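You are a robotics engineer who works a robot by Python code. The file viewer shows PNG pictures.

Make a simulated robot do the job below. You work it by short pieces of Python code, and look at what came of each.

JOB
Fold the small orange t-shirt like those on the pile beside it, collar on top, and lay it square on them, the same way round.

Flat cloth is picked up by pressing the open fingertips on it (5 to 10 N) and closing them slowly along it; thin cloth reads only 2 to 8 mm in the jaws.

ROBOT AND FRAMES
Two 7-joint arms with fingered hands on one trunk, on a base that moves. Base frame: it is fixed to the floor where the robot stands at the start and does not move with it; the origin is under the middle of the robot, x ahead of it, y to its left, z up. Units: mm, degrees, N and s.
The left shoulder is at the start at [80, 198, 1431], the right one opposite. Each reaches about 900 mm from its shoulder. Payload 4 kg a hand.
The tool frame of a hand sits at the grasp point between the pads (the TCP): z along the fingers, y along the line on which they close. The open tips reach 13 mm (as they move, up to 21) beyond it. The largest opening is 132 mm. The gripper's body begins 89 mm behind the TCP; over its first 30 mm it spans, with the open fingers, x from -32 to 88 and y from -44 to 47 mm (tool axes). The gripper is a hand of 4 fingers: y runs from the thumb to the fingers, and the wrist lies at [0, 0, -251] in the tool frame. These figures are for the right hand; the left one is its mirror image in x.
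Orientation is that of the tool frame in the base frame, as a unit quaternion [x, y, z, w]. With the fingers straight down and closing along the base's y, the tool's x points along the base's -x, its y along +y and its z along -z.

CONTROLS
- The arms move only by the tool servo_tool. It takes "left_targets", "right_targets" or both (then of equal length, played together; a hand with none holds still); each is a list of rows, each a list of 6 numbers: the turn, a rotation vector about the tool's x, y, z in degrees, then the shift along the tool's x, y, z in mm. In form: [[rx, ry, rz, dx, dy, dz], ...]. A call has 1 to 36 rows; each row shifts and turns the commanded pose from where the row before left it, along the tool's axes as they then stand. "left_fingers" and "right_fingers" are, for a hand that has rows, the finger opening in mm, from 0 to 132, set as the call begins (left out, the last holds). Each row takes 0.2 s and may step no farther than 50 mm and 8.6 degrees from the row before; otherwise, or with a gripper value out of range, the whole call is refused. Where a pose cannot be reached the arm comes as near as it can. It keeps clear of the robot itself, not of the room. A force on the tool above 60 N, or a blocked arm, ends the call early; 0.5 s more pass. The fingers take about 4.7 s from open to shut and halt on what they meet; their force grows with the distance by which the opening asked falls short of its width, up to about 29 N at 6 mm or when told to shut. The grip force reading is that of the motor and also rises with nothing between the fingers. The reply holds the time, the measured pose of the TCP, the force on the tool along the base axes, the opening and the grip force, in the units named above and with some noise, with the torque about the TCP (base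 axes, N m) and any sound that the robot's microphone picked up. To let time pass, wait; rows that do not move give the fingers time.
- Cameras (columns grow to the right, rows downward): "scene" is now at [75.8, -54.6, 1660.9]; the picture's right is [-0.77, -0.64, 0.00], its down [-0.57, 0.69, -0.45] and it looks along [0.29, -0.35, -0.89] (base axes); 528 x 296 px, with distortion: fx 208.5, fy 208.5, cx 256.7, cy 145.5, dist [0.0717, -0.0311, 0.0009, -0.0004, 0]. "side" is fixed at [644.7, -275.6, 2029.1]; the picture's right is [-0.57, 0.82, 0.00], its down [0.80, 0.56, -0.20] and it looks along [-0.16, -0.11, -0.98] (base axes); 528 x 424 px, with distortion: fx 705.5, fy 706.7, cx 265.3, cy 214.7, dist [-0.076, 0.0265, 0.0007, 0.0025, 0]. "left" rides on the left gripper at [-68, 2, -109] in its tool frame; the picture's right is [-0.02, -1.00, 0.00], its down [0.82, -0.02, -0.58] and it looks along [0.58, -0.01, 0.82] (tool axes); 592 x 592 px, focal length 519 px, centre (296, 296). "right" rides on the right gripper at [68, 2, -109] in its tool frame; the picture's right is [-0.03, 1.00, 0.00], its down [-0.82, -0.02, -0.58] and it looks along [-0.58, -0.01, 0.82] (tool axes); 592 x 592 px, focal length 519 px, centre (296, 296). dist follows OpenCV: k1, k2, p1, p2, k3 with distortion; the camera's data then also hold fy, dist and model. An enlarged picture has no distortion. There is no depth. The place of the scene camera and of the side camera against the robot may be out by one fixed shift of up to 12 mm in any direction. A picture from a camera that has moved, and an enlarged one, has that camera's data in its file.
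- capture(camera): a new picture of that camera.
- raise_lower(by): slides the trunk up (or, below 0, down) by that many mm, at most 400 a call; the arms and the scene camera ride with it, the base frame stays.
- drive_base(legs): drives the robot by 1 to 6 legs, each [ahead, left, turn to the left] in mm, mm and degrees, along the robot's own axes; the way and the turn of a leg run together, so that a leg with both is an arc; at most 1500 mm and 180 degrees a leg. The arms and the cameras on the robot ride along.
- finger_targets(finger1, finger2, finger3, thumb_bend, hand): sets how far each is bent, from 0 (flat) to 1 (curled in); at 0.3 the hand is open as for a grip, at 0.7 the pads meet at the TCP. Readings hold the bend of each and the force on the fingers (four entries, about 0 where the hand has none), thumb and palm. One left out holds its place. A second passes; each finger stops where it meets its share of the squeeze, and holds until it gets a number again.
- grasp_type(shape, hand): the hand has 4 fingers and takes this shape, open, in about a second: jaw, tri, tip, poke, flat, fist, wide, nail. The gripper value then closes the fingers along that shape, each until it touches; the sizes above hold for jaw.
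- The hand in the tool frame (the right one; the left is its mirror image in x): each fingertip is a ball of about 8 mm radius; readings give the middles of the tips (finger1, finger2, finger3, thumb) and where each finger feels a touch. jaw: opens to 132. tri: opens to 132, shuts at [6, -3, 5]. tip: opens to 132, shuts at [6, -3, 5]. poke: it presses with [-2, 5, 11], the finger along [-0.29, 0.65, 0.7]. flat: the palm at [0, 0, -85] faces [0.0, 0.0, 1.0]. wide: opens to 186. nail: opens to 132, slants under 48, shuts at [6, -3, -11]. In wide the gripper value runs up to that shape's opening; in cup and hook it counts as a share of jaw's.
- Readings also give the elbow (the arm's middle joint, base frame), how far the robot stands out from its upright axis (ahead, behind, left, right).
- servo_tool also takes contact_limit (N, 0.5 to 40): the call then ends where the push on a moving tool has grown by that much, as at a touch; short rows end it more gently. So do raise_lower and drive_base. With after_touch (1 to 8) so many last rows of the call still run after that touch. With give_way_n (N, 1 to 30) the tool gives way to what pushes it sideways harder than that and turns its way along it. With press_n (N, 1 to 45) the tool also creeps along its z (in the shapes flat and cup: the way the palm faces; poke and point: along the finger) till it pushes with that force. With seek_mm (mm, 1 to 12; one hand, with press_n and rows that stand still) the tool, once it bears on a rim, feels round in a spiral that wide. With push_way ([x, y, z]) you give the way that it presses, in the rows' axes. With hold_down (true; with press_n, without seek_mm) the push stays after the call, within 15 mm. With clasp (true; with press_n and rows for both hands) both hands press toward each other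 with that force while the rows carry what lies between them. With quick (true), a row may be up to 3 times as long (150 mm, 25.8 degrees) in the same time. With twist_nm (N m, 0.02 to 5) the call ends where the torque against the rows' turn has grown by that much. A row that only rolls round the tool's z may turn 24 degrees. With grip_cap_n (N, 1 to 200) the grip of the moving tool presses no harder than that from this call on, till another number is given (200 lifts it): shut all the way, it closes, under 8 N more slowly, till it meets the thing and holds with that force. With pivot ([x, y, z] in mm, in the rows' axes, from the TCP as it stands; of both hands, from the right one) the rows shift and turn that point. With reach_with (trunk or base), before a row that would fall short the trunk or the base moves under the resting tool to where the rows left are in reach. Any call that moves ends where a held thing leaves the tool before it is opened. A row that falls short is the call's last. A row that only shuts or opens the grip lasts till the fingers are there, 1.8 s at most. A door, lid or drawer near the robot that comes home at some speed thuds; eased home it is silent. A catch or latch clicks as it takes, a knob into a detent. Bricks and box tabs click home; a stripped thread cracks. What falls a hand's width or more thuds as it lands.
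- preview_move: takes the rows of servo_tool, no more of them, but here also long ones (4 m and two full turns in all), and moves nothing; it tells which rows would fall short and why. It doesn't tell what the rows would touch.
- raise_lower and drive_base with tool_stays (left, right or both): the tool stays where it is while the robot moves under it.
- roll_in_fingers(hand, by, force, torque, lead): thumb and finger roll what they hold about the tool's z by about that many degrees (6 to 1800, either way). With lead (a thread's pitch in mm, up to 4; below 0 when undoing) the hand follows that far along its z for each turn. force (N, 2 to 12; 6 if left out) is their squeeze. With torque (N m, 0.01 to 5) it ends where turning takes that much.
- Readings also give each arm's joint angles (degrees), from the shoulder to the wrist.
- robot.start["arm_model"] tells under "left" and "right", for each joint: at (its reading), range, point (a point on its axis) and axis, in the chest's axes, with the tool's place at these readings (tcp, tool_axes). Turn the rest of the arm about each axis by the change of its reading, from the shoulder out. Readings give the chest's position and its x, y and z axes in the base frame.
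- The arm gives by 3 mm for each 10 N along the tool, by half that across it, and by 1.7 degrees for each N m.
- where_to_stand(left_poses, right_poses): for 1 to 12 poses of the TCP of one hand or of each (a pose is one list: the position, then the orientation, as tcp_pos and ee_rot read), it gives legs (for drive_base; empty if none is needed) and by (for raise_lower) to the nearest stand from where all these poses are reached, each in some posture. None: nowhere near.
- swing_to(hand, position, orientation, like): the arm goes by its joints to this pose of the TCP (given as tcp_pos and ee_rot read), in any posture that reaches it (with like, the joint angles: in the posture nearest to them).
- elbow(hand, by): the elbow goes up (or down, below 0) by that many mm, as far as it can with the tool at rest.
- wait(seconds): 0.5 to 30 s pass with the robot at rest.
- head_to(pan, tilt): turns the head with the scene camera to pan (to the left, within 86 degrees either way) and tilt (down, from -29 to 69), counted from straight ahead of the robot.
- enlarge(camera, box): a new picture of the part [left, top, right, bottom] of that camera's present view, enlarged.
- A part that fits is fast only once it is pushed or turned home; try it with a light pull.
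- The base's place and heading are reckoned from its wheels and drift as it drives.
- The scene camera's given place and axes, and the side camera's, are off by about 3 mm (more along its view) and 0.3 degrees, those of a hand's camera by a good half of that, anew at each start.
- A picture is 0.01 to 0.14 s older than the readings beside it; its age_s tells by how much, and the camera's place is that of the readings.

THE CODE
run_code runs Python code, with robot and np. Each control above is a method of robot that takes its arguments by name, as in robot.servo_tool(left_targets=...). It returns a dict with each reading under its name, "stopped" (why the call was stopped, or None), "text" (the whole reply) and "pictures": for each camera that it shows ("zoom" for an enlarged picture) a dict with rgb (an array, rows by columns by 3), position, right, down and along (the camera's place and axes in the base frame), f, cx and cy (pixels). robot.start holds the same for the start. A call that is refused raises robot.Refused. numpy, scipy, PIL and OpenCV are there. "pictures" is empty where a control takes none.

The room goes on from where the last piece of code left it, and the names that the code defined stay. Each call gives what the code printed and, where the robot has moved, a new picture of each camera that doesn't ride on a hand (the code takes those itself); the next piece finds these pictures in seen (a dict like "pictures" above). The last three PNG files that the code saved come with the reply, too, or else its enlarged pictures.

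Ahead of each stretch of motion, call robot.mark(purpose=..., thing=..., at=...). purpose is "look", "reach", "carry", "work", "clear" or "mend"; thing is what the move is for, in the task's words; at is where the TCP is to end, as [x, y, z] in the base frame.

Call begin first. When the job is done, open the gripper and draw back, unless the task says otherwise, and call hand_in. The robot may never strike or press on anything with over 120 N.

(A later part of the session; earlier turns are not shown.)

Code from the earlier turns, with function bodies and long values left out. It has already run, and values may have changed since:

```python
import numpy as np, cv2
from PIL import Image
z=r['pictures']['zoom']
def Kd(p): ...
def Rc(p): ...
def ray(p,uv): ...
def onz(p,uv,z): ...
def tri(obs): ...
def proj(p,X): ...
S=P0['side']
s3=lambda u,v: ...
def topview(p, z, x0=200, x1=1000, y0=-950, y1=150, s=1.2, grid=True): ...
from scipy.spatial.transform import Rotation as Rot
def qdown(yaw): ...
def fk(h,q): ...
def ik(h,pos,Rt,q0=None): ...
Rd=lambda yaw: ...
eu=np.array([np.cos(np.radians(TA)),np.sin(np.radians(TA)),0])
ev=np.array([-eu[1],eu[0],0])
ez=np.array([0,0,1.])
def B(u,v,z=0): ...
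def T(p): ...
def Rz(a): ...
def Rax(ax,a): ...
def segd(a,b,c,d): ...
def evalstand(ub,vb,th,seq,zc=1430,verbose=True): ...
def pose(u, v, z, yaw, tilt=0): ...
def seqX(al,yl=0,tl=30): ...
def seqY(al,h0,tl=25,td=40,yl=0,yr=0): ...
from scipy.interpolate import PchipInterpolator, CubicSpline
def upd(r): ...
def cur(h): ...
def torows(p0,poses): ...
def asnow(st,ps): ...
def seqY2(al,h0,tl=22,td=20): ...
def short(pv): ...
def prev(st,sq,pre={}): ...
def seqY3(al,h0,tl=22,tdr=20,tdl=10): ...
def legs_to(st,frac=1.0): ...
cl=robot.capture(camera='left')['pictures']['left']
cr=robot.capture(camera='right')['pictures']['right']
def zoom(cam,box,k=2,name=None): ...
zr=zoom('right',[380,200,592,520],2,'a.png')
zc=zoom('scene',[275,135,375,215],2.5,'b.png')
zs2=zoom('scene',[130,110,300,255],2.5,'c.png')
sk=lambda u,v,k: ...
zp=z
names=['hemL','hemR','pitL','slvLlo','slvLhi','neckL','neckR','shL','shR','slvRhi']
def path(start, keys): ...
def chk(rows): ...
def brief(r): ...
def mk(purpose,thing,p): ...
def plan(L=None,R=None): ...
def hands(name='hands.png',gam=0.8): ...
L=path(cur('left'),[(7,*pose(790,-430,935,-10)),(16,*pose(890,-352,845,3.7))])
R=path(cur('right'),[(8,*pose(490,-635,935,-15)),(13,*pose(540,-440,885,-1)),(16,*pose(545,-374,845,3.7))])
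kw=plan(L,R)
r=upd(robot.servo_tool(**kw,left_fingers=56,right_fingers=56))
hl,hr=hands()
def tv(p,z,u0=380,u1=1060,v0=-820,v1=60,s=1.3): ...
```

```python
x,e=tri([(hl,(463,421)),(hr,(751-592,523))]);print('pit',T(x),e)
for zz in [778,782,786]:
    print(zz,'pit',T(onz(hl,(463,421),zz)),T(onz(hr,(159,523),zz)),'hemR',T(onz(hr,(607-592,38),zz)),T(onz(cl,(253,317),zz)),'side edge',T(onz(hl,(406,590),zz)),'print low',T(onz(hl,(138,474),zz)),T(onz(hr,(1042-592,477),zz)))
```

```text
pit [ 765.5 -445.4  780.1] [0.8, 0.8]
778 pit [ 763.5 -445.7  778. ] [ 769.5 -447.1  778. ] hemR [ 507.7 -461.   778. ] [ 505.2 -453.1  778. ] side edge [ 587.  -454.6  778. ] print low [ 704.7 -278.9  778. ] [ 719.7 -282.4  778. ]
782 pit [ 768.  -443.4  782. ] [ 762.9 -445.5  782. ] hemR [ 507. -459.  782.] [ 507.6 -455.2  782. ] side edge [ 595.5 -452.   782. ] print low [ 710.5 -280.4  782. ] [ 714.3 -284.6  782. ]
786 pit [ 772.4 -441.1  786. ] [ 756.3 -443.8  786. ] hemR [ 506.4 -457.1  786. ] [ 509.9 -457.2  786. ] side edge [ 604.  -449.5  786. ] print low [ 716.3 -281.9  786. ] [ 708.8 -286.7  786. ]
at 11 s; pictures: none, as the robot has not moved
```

```python
L=path(cur('left'),[(4,*pose(888,-359,797,3.3))]);R=path(cur('right'),[(4,*pose(538.5,-379,797,3.3))])
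mk('reach','orange t-shirt',L[-1][0])
r=upd(robot.servo_tool(left_targets=torows(cur('left'),L),right_targets=torows(cur('right'),R)));brief(r)
Z=lambda n:[[0.]*6 for _ in range(n)]
mk('work','orange t-shirt',B(888,-359,790))
r=upd(robot.servo_tool(left_targets=Z(2),right_targets=Z(2),press_n=7));brief(r)
print(r['left_fingertips'],r['right_fingertips'])
hl,hr=hands()
```

```text
stopped None t 12.0
left uvz [ 888.2 -358.6  797.6] zax [0.0, -0.0, -1.0] F [1.3, -0.2, 0.5] w 56.3 g 0.0 ff [0.0, 0.1, 0.0, 0.1, 0.1, 0.0]
right uvz [ 538.2 -379.2  797.2] zax [0.0, -0.0, -1.0] F [1.2, -0.4, 0.1] w 55.2 g 0.2 ff [0.1, 0.0, 0.0, 0.0, 0.0, 0.0]
  > left joints allow a turn about the tool's z of: [80.0, -260.0]
  > right joints allow a turn about the tool's z of: [100.0, -240.0]
stopped None t 12.9
left uvz [ 888.4 -359.5  796. ] zax [0.01, -0.0, -1.0] F [-0.3, 1.1, 4.7] w 55.9 g 0.1 ff [0.0, 0.0, 0.0, 0.0, 0.1, 0.1]
right uvz [ 538.2 -379.3  795.9] zax [0.01, 0.0, -1.0] F [1.0, 0.8, 7.5] w 55.4 g 0.2 ff [0.0, 0.0, 0.0, 0.0, 0.0, 0.0]
  > left joints allow a turn about the tool's z of: [80.0, -260.0]
  > right joints allow a turn about the tool's z of: [100.0, -240.0]
[[-18.0, 36.1, 5.0], [17.8, 36.7, 5.1], [18.1, -35.3, 5.4], [-18.2, -35.9, 5.5]] [[17.8, 36.1, 5.2], [-18.3, 36.0, 4.6], [-17.6, -36.5, 5.1], [17.8, -36.0, 5.6]]
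at 13 s; pictures: scene, side, hands.png
```

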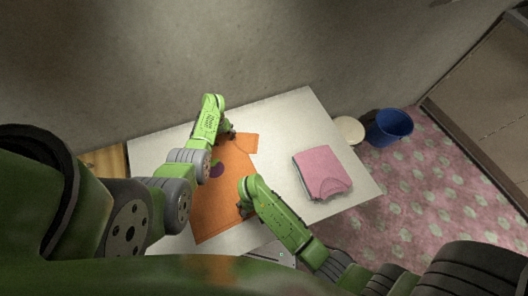

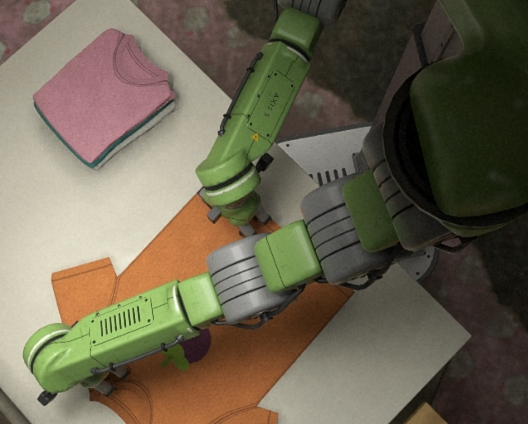

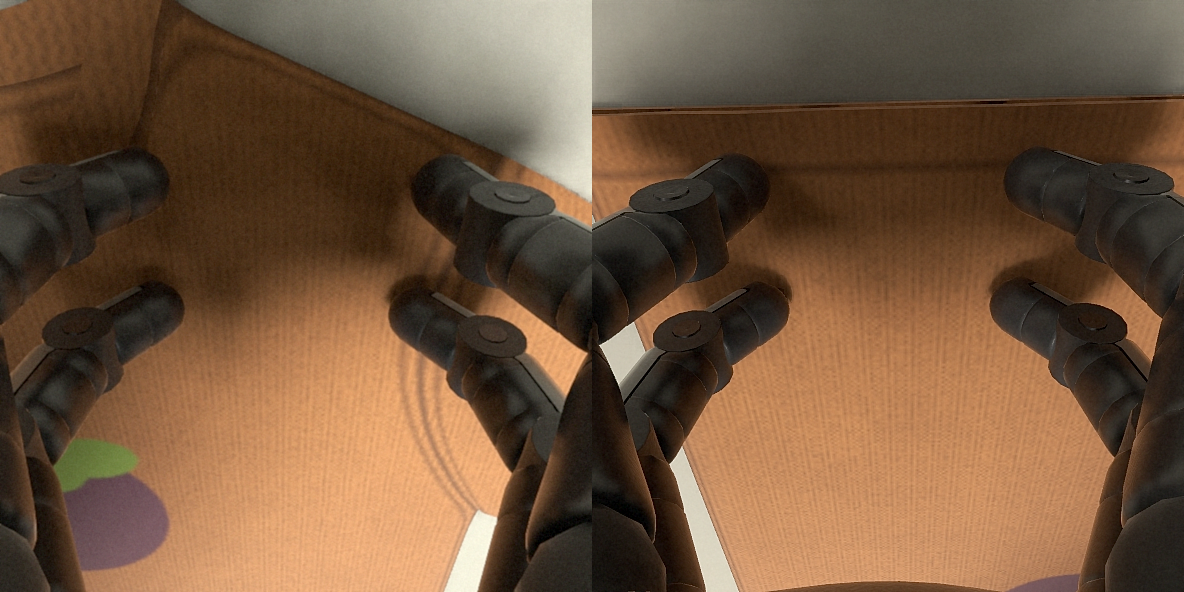

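```python
r=upd(robot.servo_tool(left_targets=Z(11),right_targets=Z(11),press_n=7,left_fingers=0,right_fingers=0));brief(r)
print(r['left_fingertips'],r['right_fingertips'])
hl,hr=hands()
```

```text
stopped None t 18.1
left uvz [ 889.1 -359.8  796.1] zax [0.01, -0.01, -1.0] F [-0.8, 0.7, 5.7] w 0.0 g 28.7 ff [0.0, 0.1, 0.1, 0.1, 0.1, 0.1]
right uvz [ 538.7 -379.2  795.4] zax [0.01, -0.0, -1.0] F [1.0, 0.3, 7.4] w 0.4 g 28.5 ff [0.0, 0.0, 0.0, 0.0, 0.1, 0.0]
  > left joints allow a turn about the tool's z of: [80.0, -260.0]
  > right joints allow a turn about the tool's z of: [100.0, -240.0]
[[-17.6, 12.7, 4.4], [18.3, 10.0, 4.8], [18.1, -7.2, 4.9], [-18.6, -3.9, 5.6]] [[17.7, 13.1, 4.2], [-18.3, 8.9, 5.1], [-18.3, -6.6, 5.7], [17.7, -4.1, 3.9]]
at 18 s; pictures: scene, side, hands.png
```

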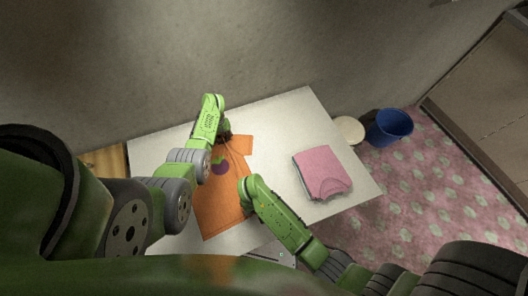

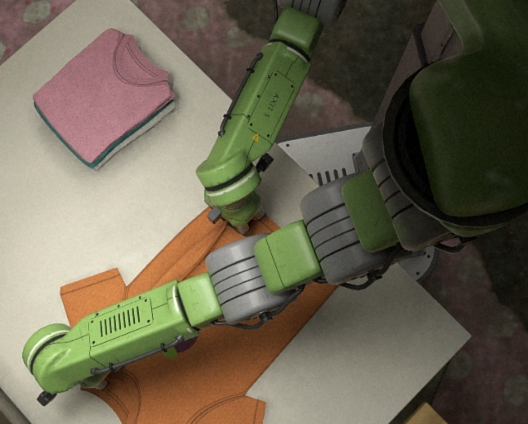

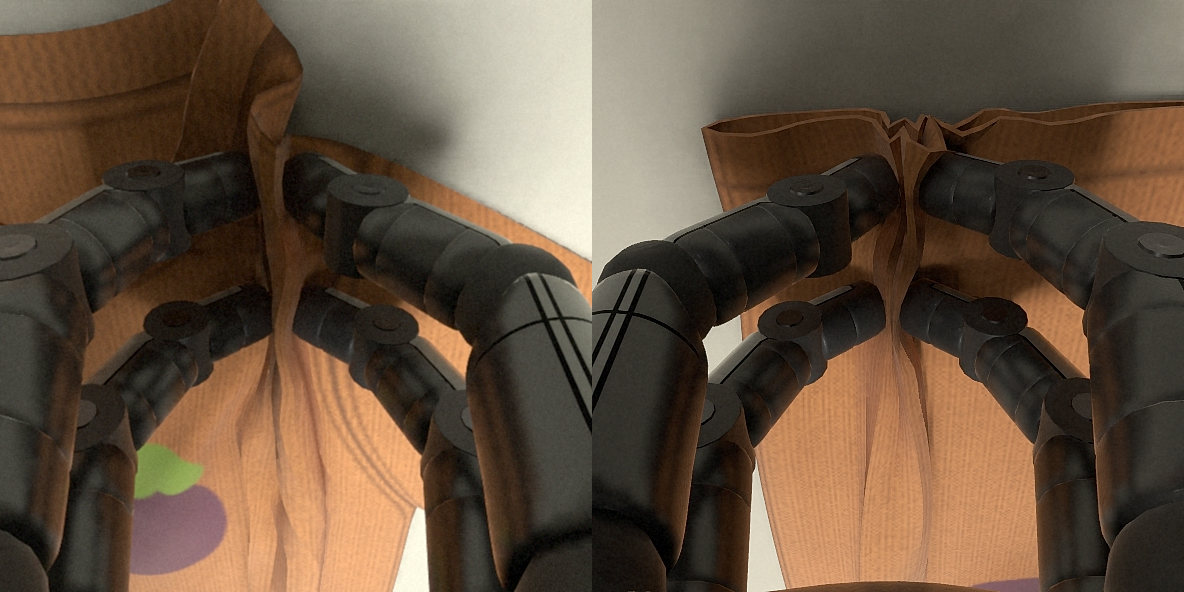

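```python
za=zoom('right',[220,60,420,260],2,'a.png')
zb=zoom('left',[170,20,390,240],2,'b.png')
zc_=zoom('side',[50,170,380,424],2.5,'c.png')
```

```text
at 18 s; pictures: a.png, b.png, c.png
```

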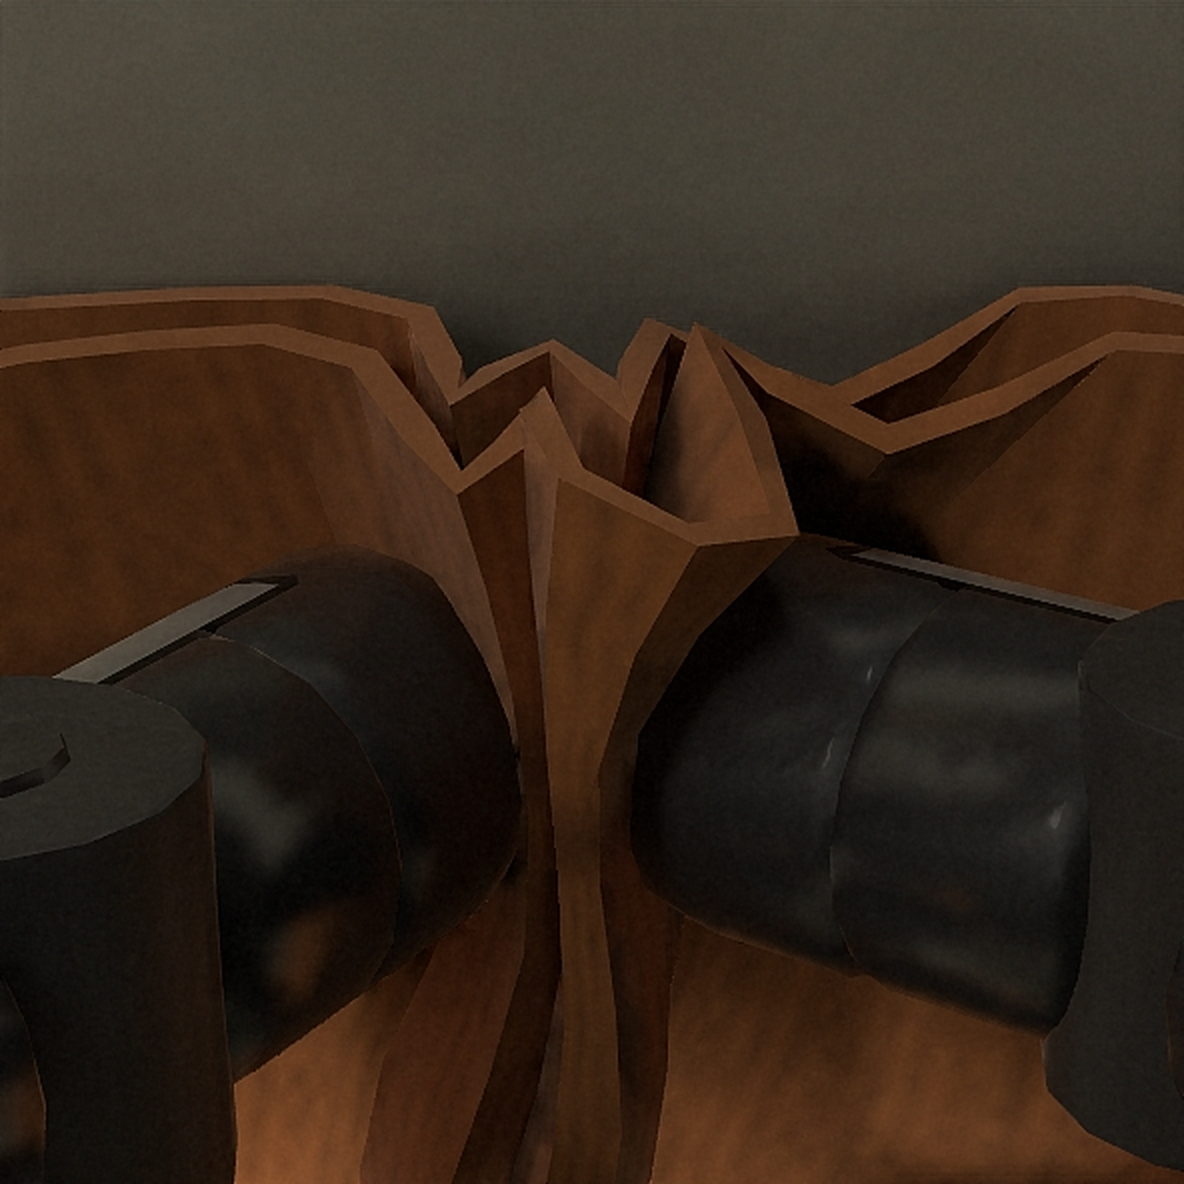

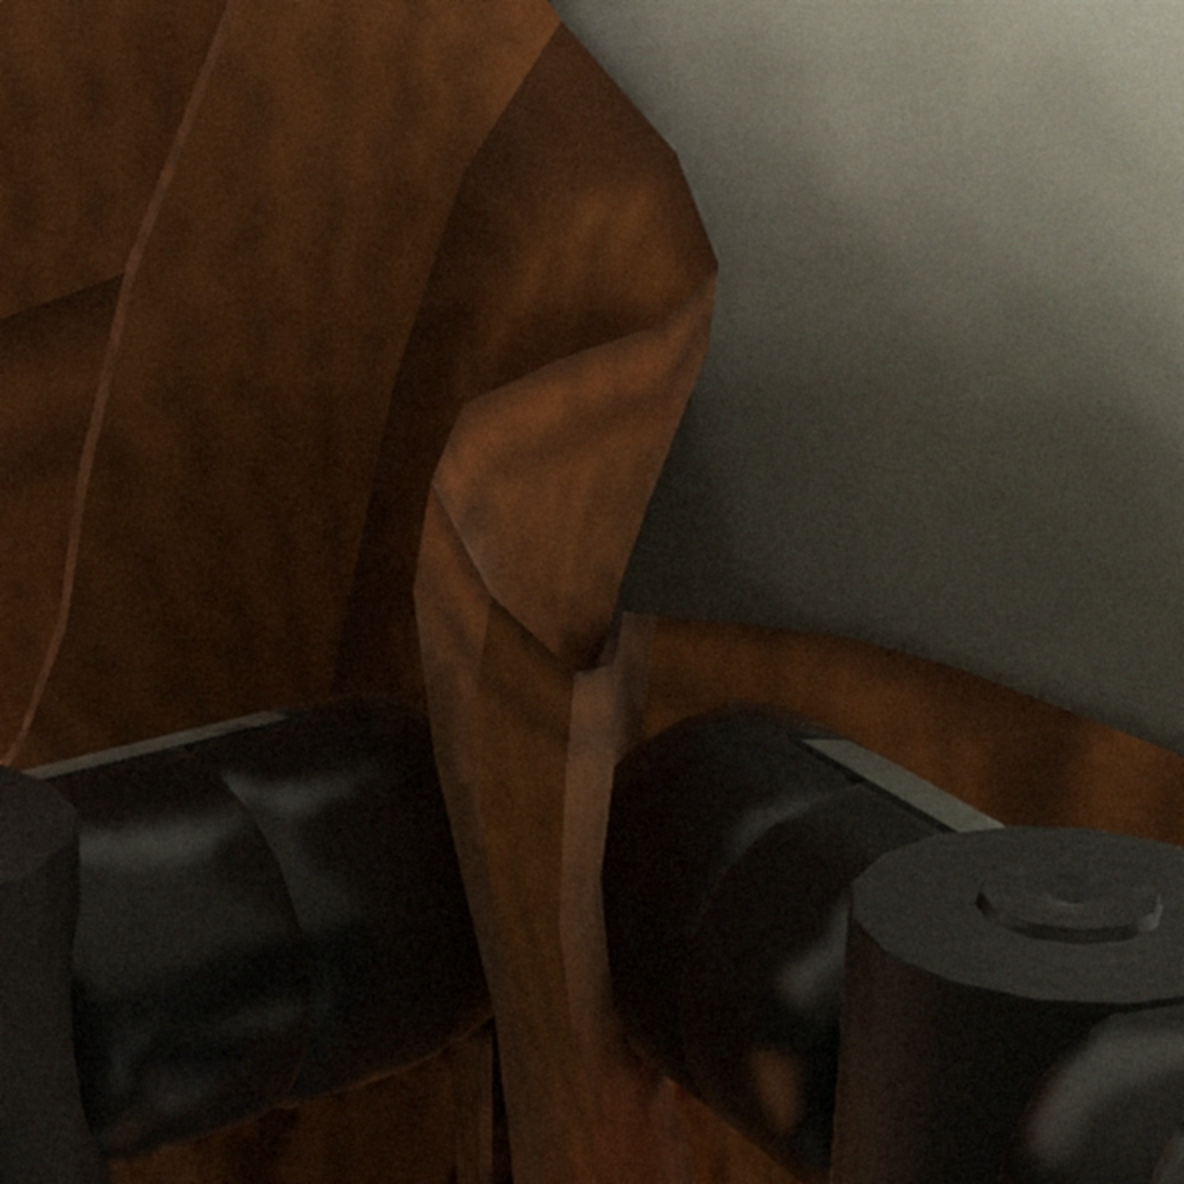

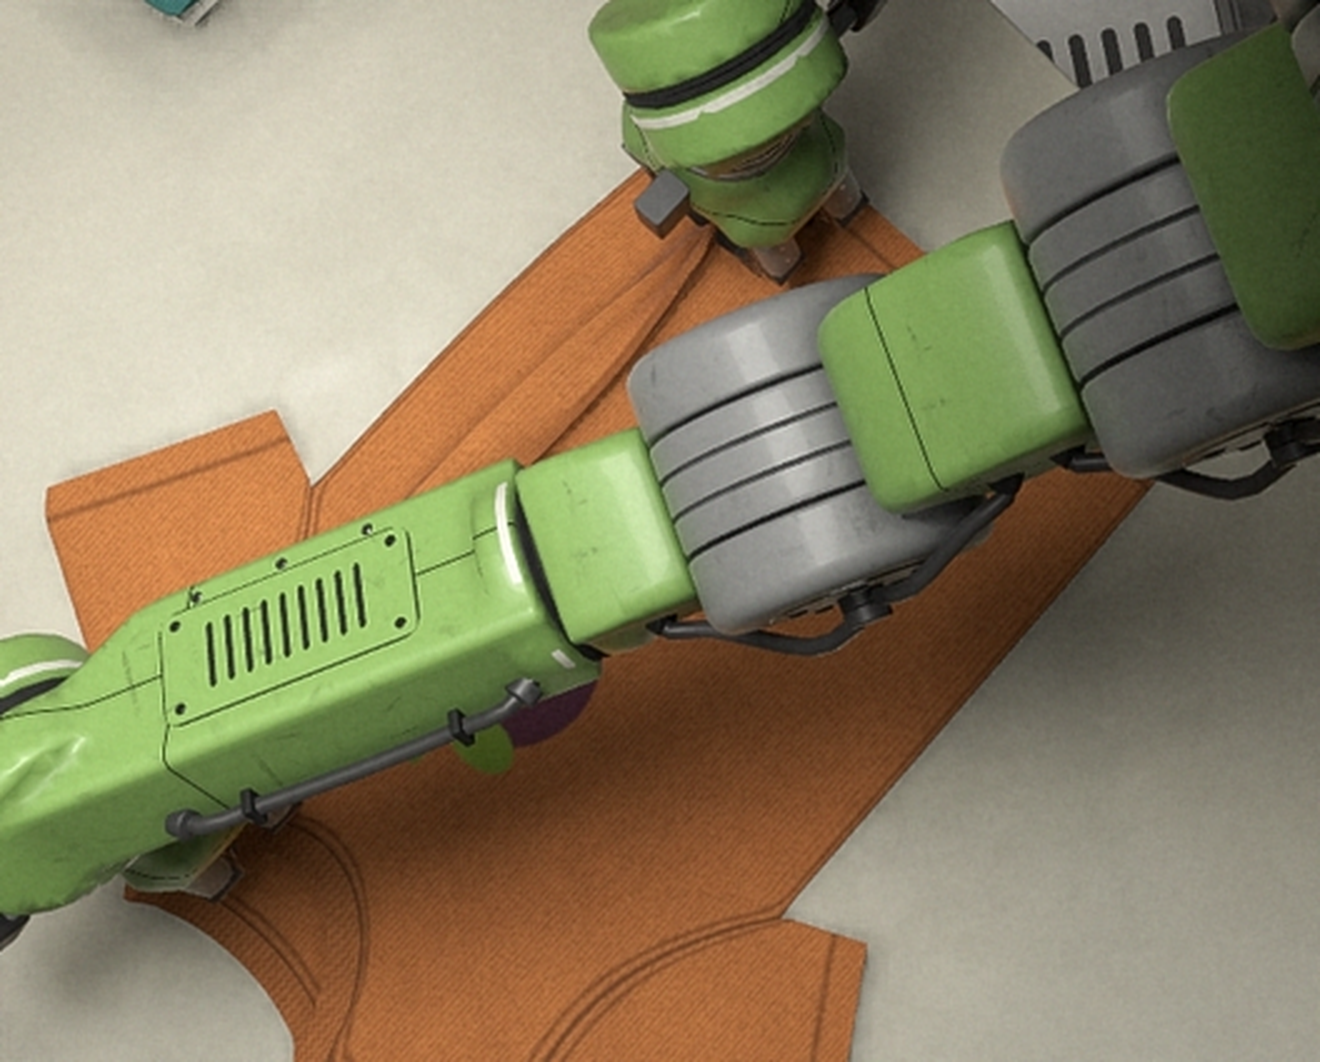

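```python
from scipy.interpolate import CubicHermiteSpline
def spl(keys,e0=0.3,e1=0.3):
    ts=np.array([k[0] for k in keys],float);Y=np.array([k[1:] for k in keys],float)
    d=PchipInterpolator(ts,Y).derivative()(ts);d[0]*=e0;d[-1]*=e1
    return CubicHermiteSpline(ts,Y,d)(np.arange(ts[0]+1,ts[-1]+1))
def pair(Y,D):
    L=[];R=[]
    for u,v,z,al,tl,tr in Y:
        c=np.array([np.cos(np.radians(al)),np.sin(np.radians(al))])*D/2
        L.append(pose(u+c[0],v+c[1],z,al,-tl));R.append(pose(u-c[0],v-c[1],z,al,-tr))
    return L,R
Yup=spl([(0,714,-369.5,796,3.2,0,0),(6,722,-385,900,6,2,5),(13,745,-480,1060,15,10,17),(20,760,-551,1132,20,15,23)])
Ydn=spl([(0,760,-551,1132,20,15,23),(4,745,-511,1100,20,15,23),(13,690,-360,935,20,13,22),(20,649,-246,806,20,10,20)])
L1,R1=pair(Yup,352);L2,R2=pair(Ydn,352)
kw=plan(L1+L2[1::2],R1+R2[1::2])
```

```text
{'left_targets': (np.float64(2.0), np.float64(61.5), 30), 'right_targets': (np.float64(2.5), np.float64(61.5), 30)} every row is in reach
at 18 s; pictures: scene, side
```

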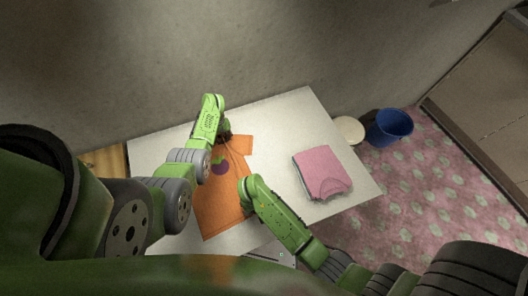

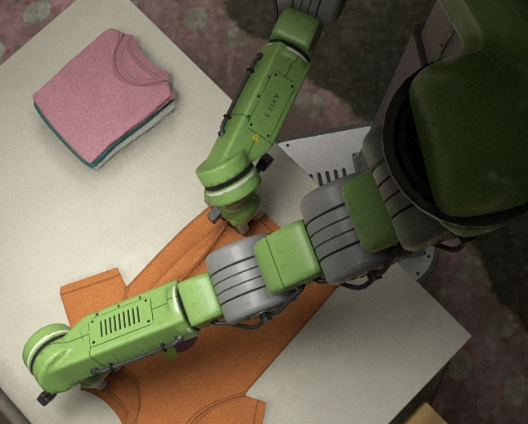

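```python
def go(L=None,R=None,**k):
    kw={}
    if L is not None: kw['left_targets']=torows(cur('left'),L)
    if R is not None: kw['right_targets']=torows(cur('right'),R)
    r=upd(robot.servo_tool(**kw,**k));brief(r);return r
mk('work','orange t-shirt',L1[-1][0])
r=go(L1[:7],R1[:7])
hl,hr=hands()
zc_=zoom('side',[50,130,380,424],2,'c.png')
```

```text
stopped None t 20.1
left uvz [ 898.6 -370.5  917.8] zax [0.01, -0.04, -1.0] F [-0.2, 0.4, -1.6] w 0.0 g 28.5 ff [0.0, 0.0, 0.1, 0.0, 0.0, 0.1]
right uvz [ 549.3 -413.4  919. ] zax [0.01, -0.11, -0.99] F [1.7, 1.4, -1.2] w 0.3 g 28.7 ff [0.0, 0.1, 0.1, 0.0, 0.0, 0.1]
  > left joints allow a turn about the tool's z of: [80.0, -270.0]
  > right joints allow a turn about the tool's z of: [130.0, -230.0]
at 20 s; pictures: scene, side, hands.png, c.png
```

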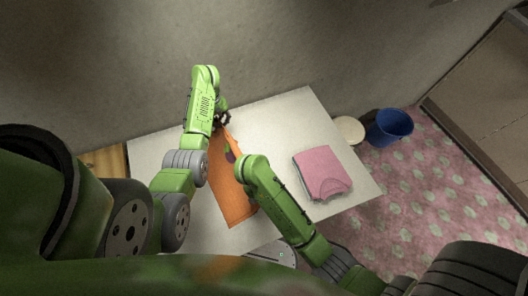

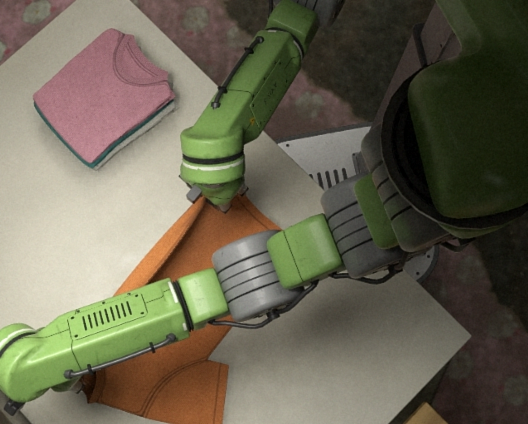

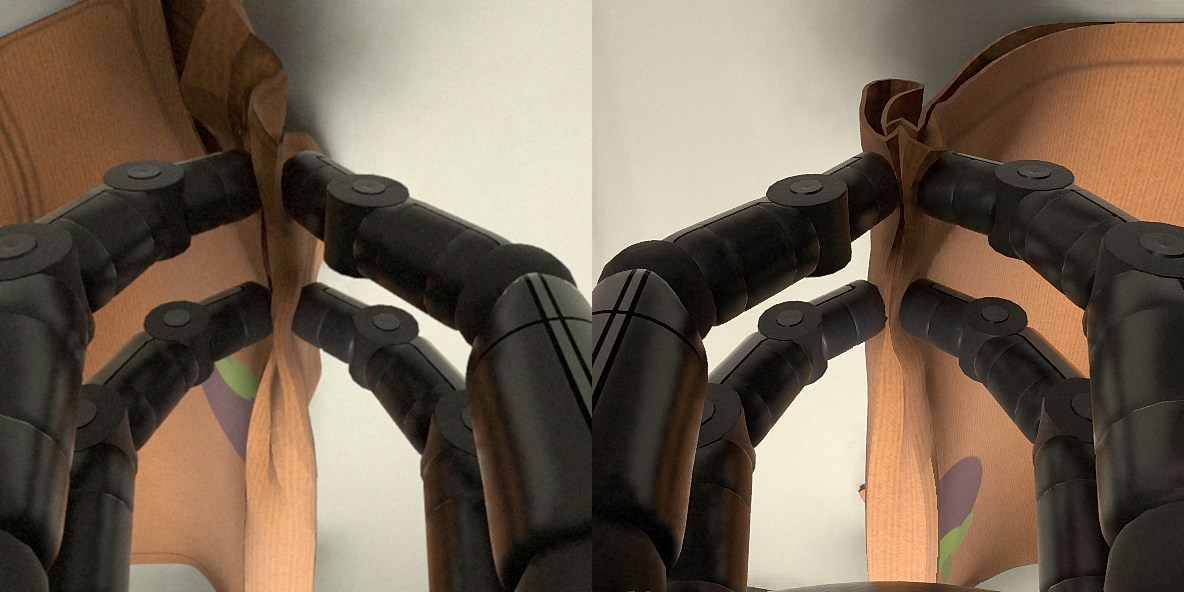

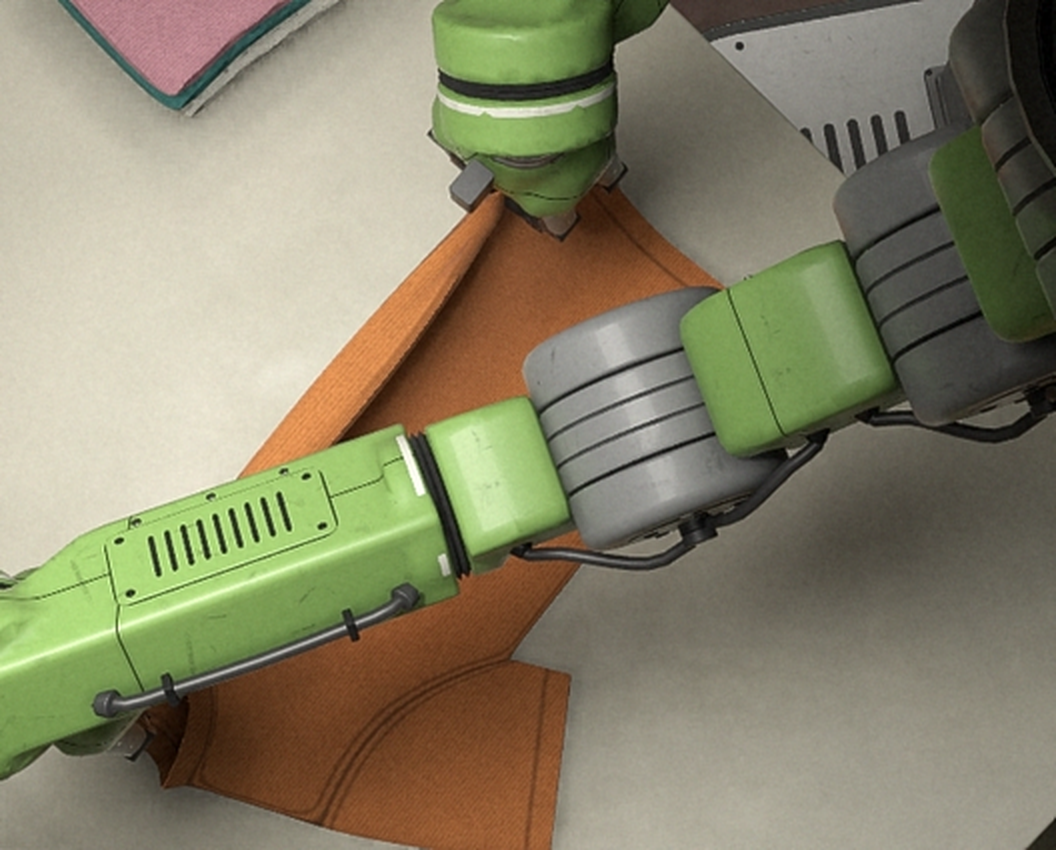

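```python
r=go(L1[7:],R1[7:])
hl,hr=hands()
zs3=zoom('scene',[150,70,340,240],2.5,'c.png')
```

```text
stopped None t 24.1
left uvz [ 926.3 -490.5 1132.8] zax [0.08, -0.25, -0.97] F [0.1, 0.2, -1.5] w 0.0 g 28.6 ff [0.1, 0.0, 0.0, 0.0, 0.0, 0.0]
right uvz [ 593.4 -610.9 1132. ] zax [0.14, -0.37, -0.92] F [2.3, 1.1, -2.3] w 0.5 g 28.4 ff [0.0, 0.0, 0.0, 0.0, 0.1, 0.0]
  > left joints allow a turn about the tool's z of: [90.0, -270.0]
  > right joints allow a turn about the tool's z of: [190.0, -170.0]
at 24 s; pictures: scene, side, hands.png, c.png
```

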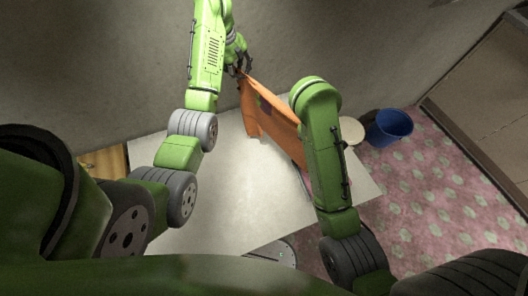

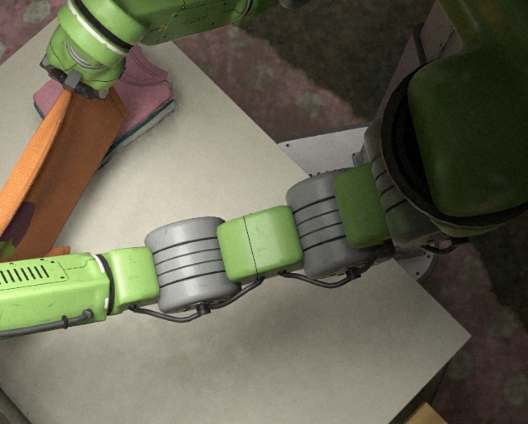

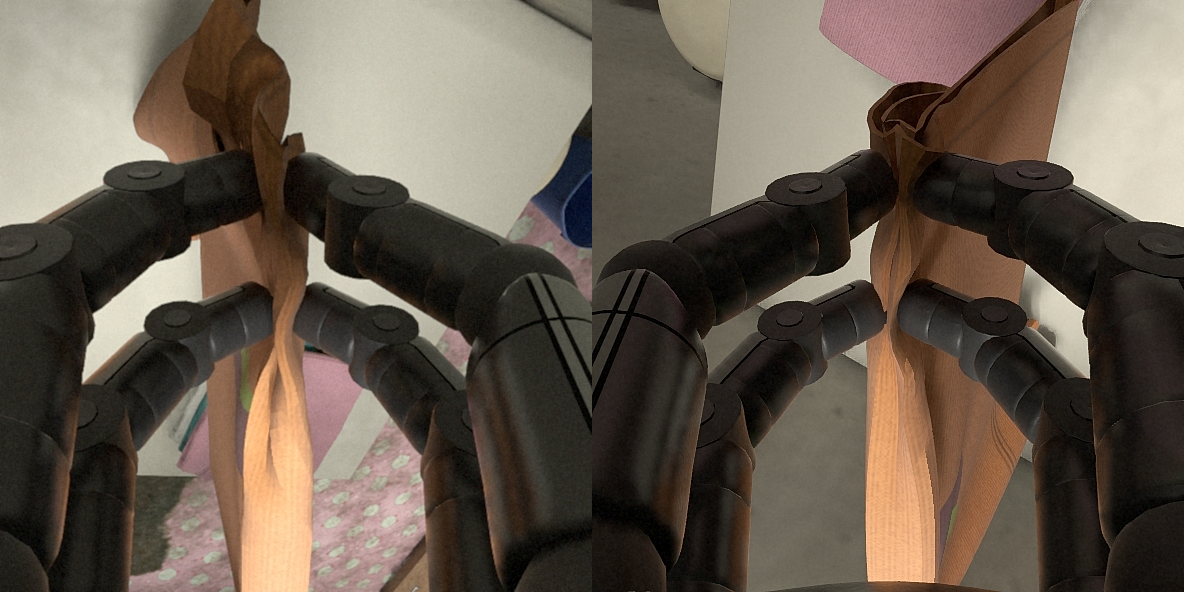

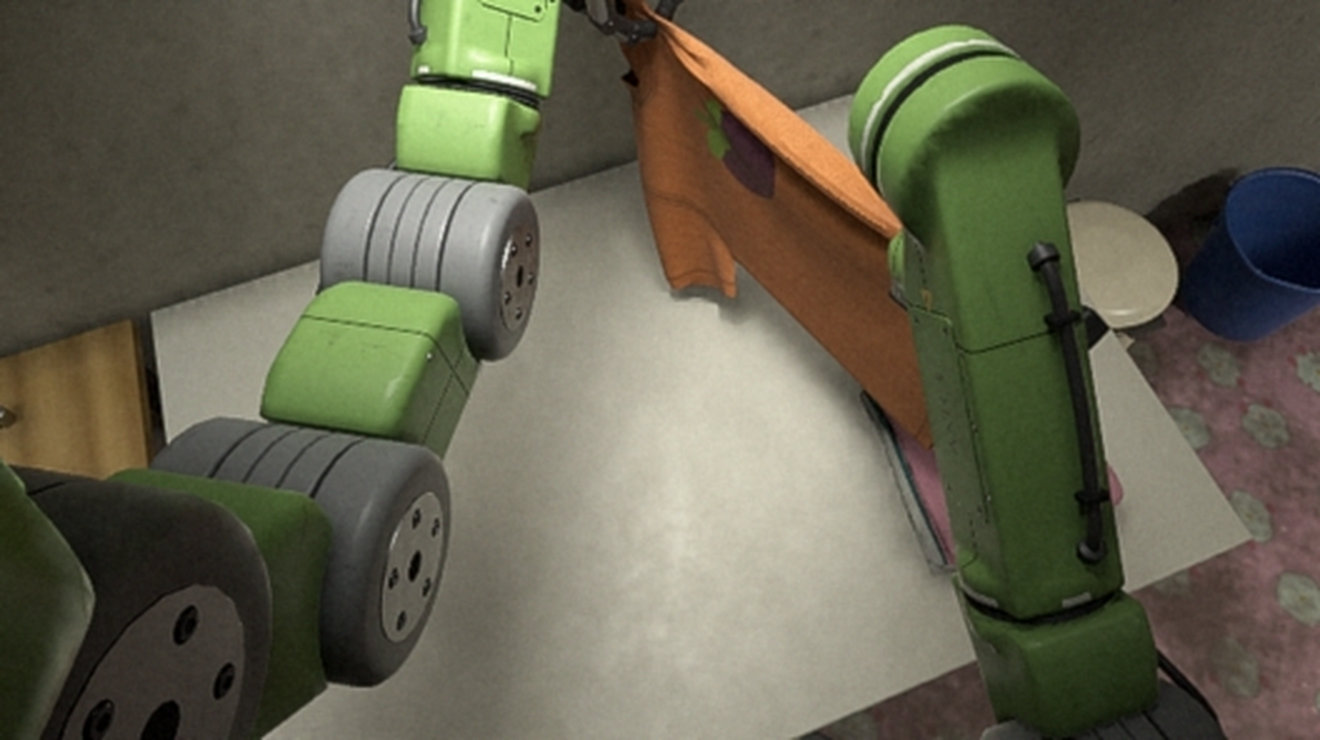

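```python
za=zoom('scene',[228,112,284,150],2.5,'a.png')
zb=zoom('side',[0,190,130,300],2,'b.png')
zc_=zoom('right',[330,250,510,430],1.5,'c.png')
```

```text
at 24 s; pictures: a.png, b.png, c.png
```

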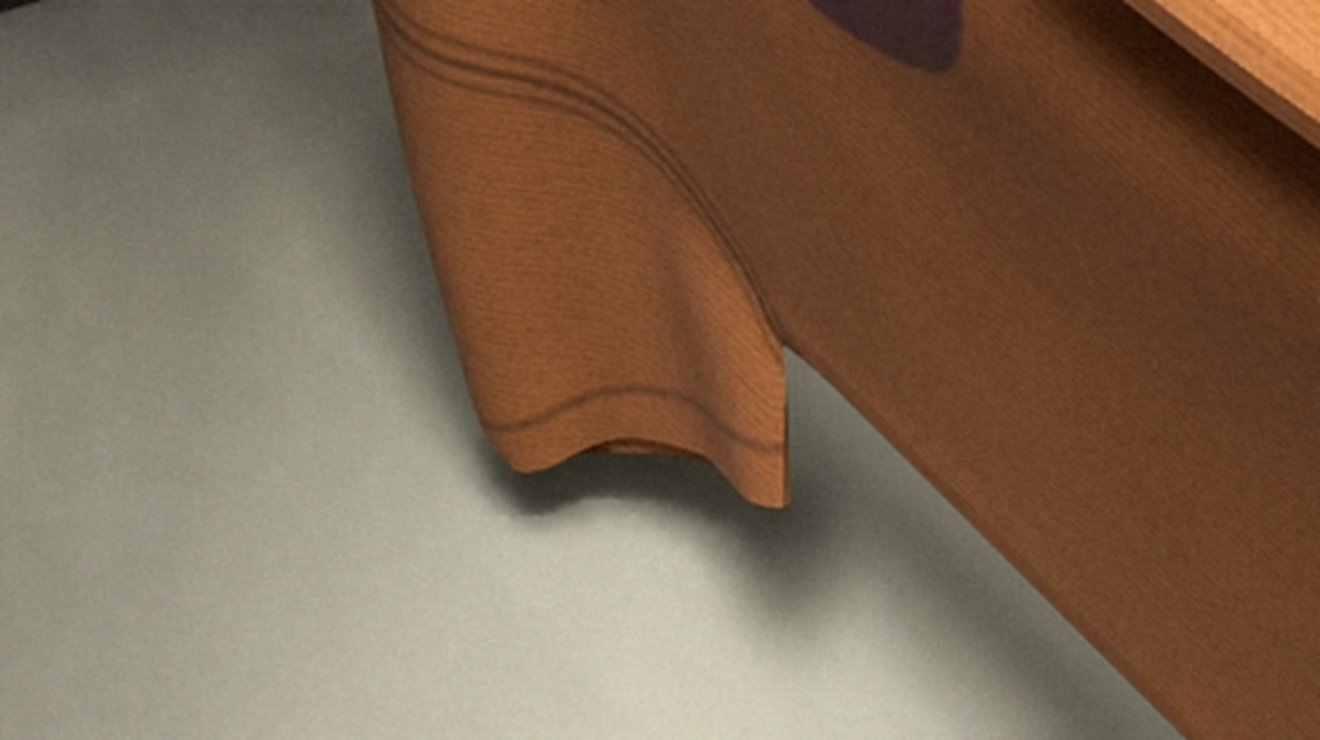

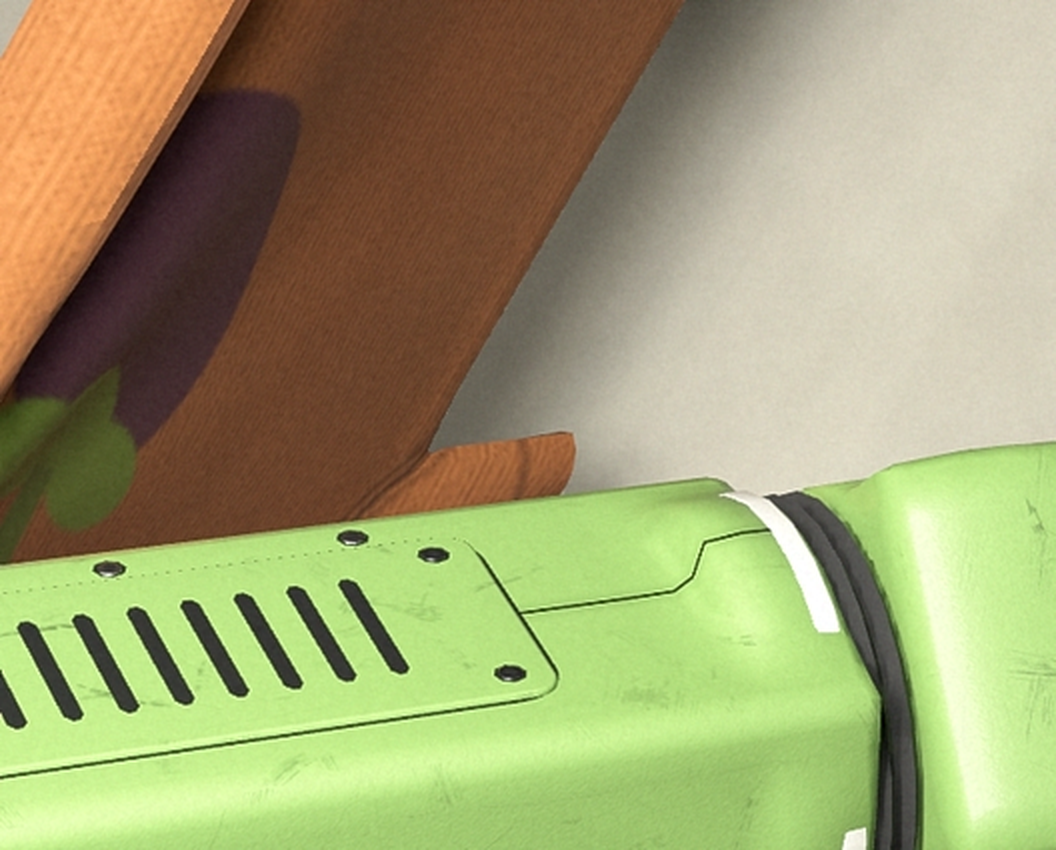

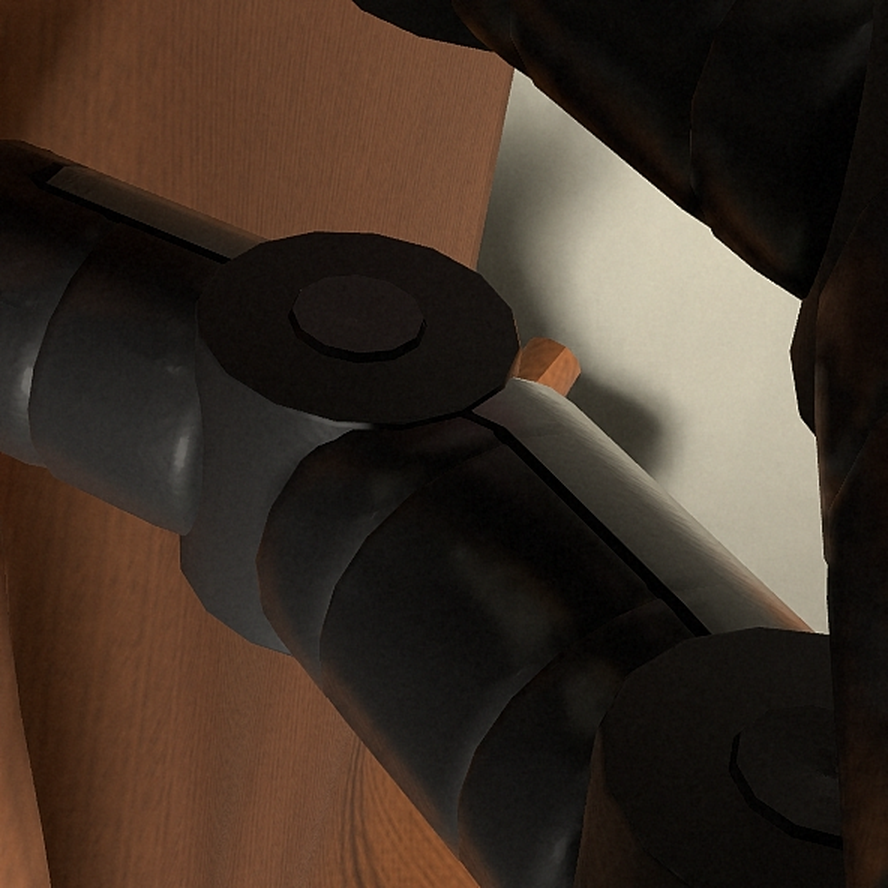

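```python
c20=np.array([np.cos(np.radians(20)),np.sin(np.radians(20))]);t20=np.array([c20[1],-c20[0]])
cc=lambda r_,ds=0:tuple(np.array([440,-290])+(211+ds)*c20+r_*t20)
Ydn=spl([(0,760,-551,1132,20,15,23),(4,*cc(312),1108,20,15,23),(9,*cc(218,3),1033,20,14,22),(15,*cc(88,8),905,20,12,20),(22,*cc(-5,12),803,20,10,15)])
L2,R2=pair(Ydn,352)
kw=plan(L2,R2)
print(T(L2[-1][0]),T(R2[-1][0]))
```

```text
{'left_targets': (np.float64(0.5), np.float64(32.9), 22), 'right_targets': (np.float64(0.9), np.float64(32.9), 22)} every row is in reach
[ 813.2 -148.8  803. ] [ 482.5 -269.2  803. ]
at 24 s; pictures: scene, side
```

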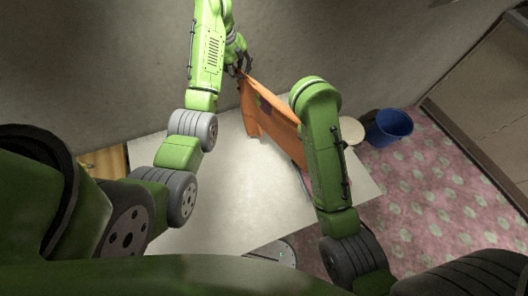

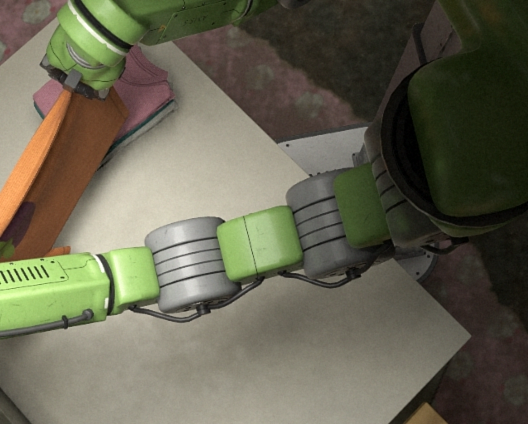

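```python
mk('work','orange t-shirt',L2[-1][0])
r=go(L2,R2)
hl,hr=hands()
zc_=zoom('side',[50,130,440,424],2,'c.png')
zs3=zoom('scene',[120,100,300,260],2.5,'a.png')
```

```text
stopped stopped in row 17 (left hand): the arm was blocked (arm near the other arm); the commanded pose is now the measured one t 28.7
left uvz [ 840.6 -232.3  898.1] zax [0.07, -0.19, -0.98] F [0.4, 1.3, -0.5] w 0.0 g 28.5 ff [0.0, 0.0, 0.1, 0.0, 0.1, 0.1]
right uvz [ 507.9 -352.4  898.7] zax [0.12, -0.32, -0.94] F [2.1, 0.8, -2.8] w 0.5 g 29.4 ff [0.0, 0.0, 0.1, 0.0, 0.0, 0.0]
  > left joints allow a turn about the tool's z of: [70.0, -280.0]
  > right joints allow a turn about the tool's z of: [120.0, -240.0]
  > stops so far: 1
  > stopped in row 17 (left hand): the arm was blocked (arm near the other arm); the commanded pose is now the measured one
at 30 s; pictures: scene, side, hands.png, c.png, a.png
```

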